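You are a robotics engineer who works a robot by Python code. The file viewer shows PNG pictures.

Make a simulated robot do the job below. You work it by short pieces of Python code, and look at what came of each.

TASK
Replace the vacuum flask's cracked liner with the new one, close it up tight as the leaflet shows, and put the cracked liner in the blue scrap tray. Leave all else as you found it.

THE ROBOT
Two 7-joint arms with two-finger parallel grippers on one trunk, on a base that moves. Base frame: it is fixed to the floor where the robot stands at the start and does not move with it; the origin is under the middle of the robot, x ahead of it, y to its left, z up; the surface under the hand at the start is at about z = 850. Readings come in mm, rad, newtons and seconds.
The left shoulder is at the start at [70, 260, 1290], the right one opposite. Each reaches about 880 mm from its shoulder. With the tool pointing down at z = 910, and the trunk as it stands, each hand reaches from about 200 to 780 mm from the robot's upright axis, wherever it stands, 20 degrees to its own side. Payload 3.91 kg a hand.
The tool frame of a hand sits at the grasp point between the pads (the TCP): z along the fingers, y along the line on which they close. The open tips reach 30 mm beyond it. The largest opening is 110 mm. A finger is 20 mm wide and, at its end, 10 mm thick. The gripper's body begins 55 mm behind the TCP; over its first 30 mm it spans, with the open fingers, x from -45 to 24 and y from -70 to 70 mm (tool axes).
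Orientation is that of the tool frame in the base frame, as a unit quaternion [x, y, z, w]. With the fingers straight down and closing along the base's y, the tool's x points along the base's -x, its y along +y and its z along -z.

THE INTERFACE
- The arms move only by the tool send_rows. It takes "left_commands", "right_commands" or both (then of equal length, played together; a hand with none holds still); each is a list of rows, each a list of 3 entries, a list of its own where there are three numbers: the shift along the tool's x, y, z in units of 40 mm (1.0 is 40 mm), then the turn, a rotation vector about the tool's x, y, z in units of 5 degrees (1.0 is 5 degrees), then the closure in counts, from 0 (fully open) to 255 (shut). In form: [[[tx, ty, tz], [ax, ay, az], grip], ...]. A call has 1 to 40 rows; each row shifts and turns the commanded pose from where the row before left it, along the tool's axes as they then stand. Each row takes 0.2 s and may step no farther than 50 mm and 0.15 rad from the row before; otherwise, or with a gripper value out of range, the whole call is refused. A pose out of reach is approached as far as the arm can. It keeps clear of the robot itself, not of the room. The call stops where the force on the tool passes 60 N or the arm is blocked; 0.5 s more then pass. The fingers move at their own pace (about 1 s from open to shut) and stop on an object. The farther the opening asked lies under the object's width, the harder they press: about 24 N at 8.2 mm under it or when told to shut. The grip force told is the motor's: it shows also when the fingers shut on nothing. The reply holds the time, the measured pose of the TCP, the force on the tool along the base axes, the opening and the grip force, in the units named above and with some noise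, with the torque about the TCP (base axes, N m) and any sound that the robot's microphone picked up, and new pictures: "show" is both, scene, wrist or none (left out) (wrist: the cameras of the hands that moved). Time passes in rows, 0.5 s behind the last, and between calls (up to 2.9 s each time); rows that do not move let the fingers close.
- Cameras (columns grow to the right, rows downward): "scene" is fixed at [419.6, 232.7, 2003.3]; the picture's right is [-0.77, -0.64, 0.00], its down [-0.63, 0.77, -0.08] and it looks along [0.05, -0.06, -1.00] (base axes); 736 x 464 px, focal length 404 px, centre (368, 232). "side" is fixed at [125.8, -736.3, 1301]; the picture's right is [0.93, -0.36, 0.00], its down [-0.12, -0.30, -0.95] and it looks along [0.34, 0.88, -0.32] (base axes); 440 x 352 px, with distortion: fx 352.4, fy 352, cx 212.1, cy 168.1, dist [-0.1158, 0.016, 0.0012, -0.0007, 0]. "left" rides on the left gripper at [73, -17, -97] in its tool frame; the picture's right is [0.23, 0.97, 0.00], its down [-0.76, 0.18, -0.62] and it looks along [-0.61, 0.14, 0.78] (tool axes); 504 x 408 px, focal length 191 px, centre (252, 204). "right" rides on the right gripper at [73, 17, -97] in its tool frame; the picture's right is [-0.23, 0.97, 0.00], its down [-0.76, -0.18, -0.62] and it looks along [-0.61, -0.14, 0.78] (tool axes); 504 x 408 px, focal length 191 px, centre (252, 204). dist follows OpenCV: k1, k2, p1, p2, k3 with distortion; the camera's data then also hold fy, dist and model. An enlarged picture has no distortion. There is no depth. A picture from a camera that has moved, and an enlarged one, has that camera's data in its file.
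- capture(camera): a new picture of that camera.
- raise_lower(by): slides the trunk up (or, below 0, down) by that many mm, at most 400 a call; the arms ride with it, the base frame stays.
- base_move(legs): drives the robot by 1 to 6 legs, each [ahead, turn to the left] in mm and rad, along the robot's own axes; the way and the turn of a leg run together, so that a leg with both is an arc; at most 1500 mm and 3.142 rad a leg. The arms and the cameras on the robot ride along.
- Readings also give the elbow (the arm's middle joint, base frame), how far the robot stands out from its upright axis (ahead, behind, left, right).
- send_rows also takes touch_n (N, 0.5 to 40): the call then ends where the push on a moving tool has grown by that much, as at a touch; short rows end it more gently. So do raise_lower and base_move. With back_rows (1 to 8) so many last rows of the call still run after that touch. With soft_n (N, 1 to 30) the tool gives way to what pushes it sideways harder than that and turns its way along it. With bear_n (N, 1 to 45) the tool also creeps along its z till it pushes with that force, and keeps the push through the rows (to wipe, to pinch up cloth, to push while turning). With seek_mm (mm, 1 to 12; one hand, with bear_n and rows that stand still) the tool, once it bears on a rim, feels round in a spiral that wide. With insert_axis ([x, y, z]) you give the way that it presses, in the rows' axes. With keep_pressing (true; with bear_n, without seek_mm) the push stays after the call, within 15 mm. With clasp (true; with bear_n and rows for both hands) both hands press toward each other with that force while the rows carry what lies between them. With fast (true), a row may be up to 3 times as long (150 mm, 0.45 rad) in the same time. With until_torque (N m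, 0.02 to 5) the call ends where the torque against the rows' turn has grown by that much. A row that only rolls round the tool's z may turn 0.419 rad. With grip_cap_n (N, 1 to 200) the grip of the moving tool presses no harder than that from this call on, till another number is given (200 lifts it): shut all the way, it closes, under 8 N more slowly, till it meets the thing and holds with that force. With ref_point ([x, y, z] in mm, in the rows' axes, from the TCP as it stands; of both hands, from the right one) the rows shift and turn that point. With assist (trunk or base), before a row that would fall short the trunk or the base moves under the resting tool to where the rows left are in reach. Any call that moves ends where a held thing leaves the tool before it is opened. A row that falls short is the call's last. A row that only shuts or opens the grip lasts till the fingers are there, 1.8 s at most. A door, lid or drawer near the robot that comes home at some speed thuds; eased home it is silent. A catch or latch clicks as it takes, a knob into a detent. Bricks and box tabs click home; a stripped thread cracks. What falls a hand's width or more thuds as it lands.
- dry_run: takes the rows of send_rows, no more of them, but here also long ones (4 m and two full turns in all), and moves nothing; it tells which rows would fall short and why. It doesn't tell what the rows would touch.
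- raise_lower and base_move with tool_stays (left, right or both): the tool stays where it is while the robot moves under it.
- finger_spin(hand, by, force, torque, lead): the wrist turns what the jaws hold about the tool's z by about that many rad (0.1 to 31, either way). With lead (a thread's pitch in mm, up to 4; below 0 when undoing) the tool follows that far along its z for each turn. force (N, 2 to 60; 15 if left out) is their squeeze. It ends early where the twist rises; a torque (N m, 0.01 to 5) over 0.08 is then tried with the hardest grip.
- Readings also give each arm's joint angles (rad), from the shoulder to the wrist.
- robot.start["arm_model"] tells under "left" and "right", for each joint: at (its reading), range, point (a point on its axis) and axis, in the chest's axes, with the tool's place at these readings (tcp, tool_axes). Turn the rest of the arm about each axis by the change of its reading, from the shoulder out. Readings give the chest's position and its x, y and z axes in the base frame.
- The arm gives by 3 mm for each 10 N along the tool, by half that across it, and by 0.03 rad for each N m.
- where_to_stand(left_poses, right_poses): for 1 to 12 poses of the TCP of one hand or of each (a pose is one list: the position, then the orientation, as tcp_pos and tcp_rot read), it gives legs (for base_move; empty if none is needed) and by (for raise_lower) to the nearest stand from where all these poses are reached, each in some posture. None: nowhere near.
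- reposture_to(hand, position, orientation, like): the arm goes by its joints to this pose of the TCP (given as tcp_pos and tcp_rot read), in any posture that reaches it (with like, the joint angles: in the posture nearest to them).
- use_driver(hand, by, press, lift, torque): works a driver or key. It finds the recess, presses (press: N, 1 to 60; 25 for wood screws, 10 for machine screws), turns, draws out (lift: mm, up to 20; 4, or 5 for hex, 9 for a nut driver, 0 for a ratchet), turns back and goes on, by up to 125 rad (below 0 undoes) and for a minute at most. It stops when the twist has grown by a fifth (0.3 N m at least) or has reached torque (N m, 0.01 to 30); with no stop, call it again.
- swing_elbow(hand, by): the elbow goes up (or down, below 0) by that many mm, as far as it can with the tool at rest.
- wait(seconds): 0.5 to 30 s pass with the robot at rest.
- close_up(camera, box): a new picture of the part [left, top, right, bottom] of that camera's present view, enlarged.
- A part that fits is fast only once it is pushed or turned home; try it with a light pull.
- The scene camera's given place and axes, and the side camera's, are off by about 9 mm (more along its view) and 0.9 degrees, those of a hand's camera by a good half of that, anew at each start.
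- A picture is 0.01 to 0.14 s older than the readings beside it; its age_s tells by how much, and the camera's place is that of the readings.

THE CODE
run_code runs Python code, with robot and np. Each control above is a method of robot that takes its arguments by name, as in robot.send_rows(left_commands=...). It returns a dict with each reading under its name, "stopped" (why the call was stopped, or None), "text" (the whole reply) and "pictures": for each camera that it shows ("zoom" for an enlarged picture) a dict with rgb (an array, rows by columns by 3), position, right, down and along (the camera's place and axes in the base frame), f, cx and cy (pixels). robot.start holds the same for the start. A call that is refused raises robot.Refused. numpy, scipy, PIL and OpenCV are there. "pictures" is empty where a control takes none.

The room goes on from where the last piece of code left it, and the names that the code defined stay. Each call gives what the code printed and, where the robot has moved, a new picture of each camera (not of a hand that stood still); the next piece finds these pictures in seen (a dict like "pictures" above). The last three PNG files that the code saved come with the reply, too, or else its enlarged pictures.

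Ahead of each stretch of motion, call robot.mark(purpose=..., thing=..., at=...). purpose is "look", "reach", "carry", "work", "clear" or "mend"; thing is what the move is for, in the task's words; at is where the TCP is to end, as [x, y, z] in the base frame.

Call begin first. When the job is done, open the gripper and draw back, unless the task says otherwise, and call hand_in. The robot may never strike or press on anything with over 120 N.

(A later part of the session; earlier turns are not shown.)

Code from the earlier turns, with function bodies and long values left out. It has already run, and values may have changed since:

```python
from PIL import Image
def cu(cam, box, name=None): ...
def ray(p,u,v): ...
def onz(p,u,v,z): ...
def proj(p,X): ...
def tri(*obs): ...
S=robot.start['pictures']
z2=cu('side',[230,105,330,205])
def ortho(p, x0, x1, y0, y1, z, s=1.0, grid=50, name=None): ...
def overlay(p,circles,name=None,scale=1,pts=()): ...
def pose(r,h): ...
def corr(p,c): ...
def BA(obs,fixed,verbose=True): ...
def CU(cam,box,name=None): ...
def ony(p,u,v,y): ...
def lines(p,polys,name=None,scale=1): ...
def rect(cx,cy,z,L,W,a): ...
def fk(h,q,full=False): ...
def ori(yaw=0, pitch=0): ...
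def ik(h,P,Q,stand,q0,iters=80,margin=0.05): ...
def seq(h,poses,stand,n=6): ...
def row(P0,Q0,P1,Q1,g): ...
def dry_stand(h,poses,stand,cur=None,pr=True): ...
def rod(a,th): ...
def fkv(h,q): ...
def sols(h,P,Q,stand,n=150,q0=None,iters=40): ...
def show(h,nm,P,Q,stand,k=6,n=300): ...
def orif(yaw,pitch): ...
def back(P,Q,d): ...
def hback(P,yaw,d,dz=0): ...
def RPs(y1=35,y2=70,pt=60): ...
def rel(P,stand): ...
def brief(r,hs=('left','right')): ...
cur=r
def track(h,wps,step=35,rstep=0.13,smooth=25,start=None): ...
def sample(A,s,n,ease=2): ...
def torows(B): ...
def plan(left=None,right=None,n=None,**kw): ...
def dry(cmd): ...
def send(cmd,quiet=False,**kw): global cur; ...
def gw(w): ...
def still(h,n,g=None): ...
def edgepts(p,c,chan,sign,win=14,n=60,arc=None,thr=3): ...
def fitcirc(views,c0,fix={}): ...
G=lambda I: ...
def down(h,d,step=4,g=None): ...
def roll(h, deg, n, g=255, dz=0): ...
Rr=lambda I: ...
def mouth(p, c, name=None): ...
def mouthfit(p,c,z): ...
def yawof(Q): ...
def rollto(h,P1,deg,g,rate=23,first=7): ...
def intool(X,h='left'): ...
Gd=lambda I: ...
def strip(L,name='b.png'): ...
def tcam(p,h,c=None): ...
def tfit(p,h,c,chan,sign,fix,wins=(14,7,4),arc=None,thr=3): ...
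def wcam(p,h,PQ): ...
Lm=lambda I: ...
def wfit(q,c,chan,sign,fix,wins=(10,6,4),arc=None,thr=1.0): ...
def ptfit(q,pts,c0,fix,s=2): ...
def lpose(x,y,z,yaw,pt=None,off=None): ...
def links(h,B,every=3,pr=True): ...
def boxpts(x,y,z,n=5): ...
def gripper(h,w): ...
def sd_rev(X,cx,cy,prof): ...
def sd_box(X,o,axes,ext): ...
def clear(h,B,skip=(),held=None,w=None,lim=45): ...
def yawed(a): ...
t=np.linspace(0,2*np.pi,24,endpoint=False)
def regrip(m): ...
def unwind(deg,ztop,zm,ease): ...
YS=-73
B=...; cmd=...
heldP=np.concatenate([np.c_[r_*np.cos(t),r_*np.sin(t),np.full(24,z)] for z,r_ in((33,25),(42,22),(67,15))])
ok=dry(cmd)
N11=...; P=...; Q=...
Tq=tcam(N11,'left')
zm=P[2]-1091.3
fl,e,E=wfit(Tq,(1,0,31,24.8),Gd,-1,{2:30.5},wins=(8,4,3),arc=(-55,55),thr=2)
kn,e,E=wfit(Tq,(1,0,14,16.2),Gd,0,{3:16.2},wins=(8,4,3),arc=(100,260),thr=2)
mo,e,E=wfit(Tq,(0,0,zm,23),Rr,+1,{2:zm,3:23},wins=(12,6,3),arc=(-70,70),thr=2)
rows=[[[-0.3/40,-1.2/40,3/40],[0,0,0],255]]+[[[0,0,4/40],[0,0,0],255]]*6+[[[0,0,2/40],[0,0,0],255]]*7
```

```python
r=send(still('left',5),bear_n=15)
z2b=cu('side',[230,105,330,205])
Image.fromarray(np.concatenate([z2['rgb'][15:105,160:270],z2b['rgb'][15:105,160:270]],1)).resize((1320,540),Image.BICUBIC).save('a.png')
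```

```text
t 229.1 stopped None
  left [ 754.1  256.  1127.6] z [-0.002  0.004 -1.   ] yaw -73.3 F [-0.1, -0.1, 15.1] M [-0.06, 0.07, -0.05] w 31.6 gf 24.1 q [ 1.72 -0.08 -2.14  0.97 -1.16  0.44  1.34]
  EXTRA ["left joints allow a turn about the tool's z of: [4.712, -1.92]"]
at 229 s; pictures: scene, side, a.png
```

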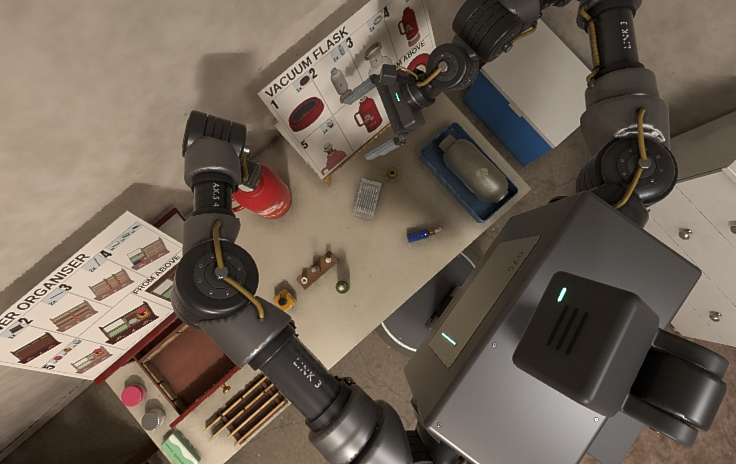

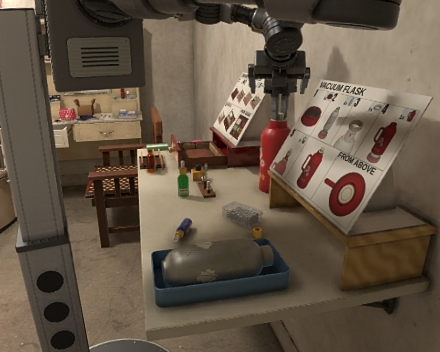

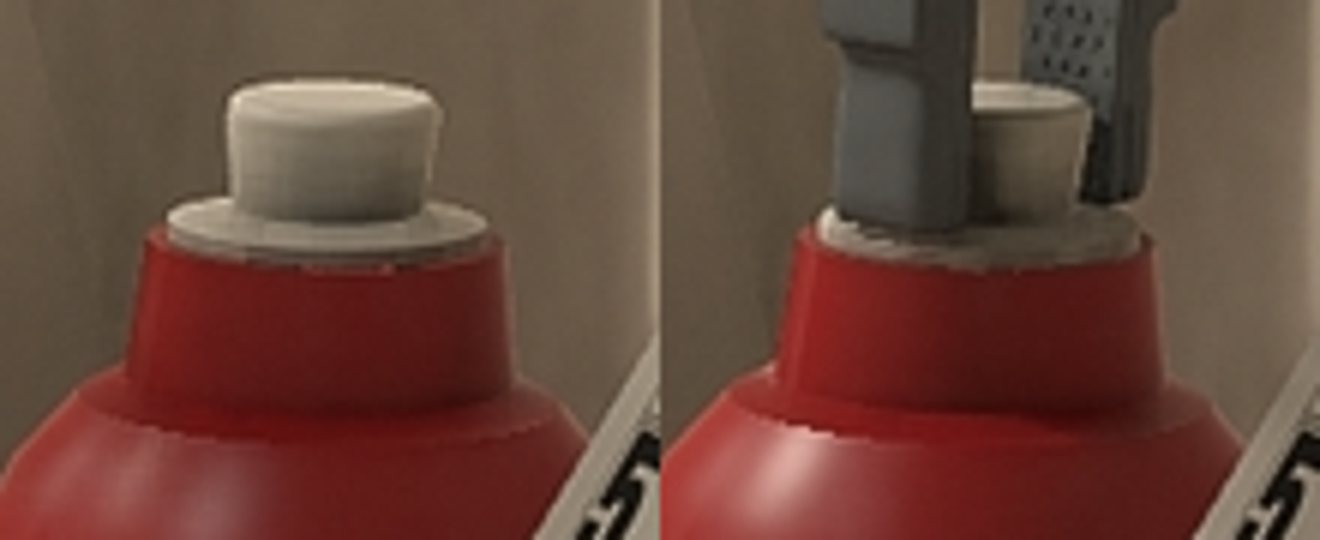

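```python
robot.mark(purpose='clear',thing='vacuum flask',at=[600,480,1280])
r=send({'left_commands':[[[0,0,-4.5/40],[0,0,0],255],[[0,0,0],[0,0,0],gw(60)]]},quiet=True)
P,Q=pose(cur,'left')
cmd,B=plan(left=[([P[0],P[1],1200],ori(YS),gw(80)),([600,480,1280],ori(YS),0)],step=32,smooth=14)
if dry(cmd): r=send(cmd)
F1=cu('scene',[200,120,540,330],'a.png'); F2=cu('side',[135,95,345,320],'b.png')
a=robot.capture(camera='scene')['pictures']['scene']['rgb']; b=S['scene']['rgb']
Image.fromarray(np.concatenate([b[140:330,200:480],a[140:330,200:480]],1)).resize((1400,475),Image.BICUBIC).save('c.png')
```

```text
dry 13 rows: every row is in reach
t 232.9 stopped None
  left [ 599.6  479.  1277.5] z [-0.001 -0.002 -1.   ] yaw -73.2 F [0.0, 0.4, 0.4] M [0.02, -0.03, 0.0] w 109.5 gf 0.0 q [ 2.18  0.68 -2.08  1.97 -1.29  0.38  1.47]
  EXTRA ["left joints allow a turn about the tool's z of: [4.538, -1.396]"]
at 233 s; pictures: scene, left, side, a.png, b.png, c.png
```

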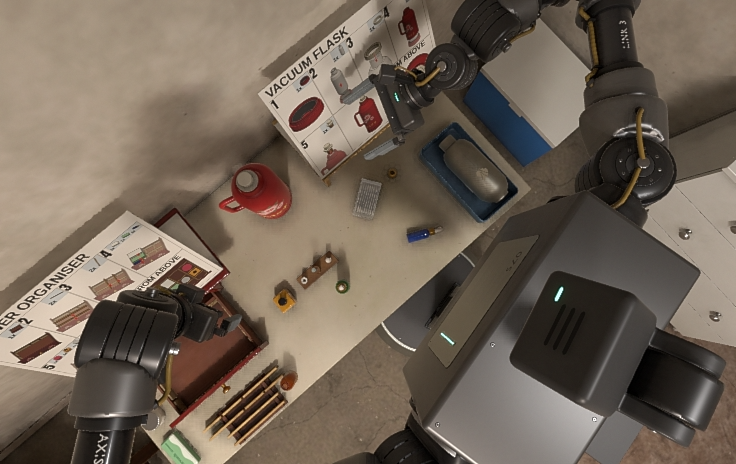

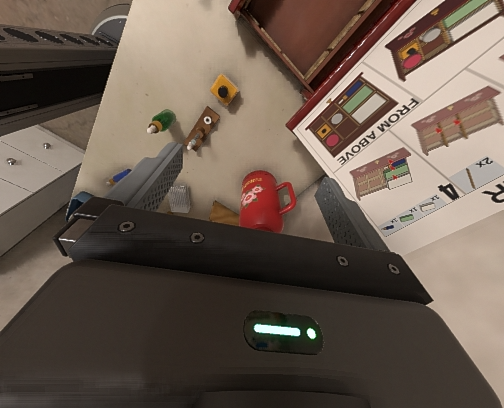

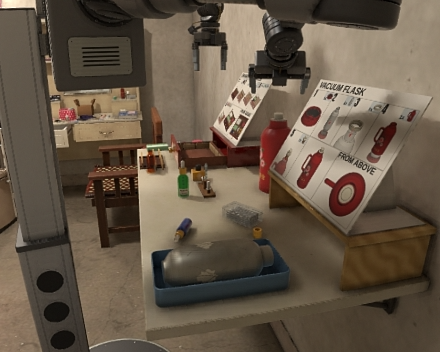

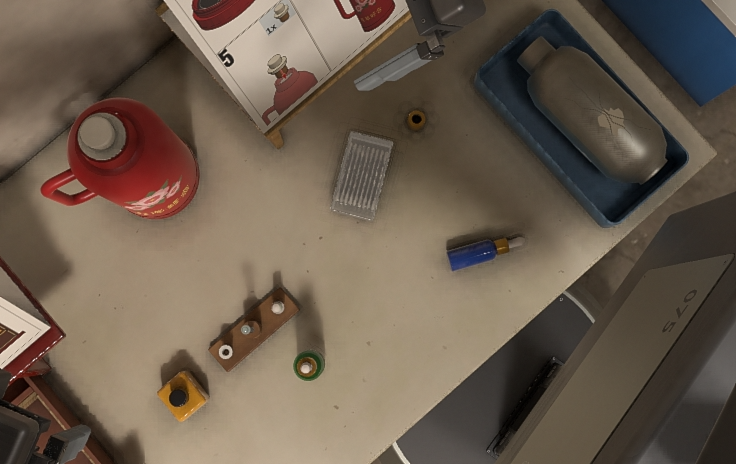

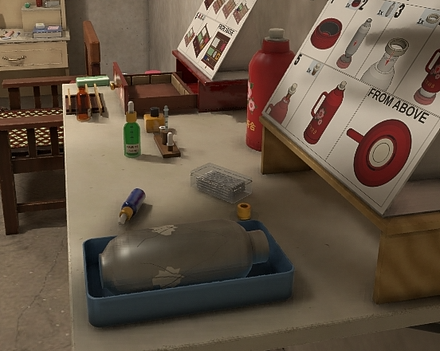

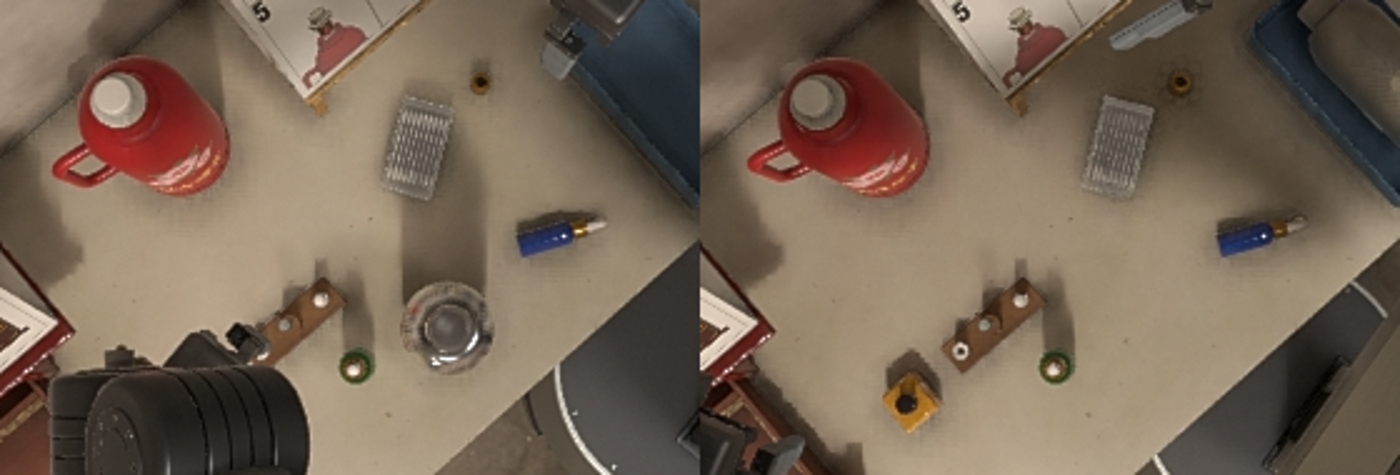

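Request:
hand_in()

```text
Handed in.
```

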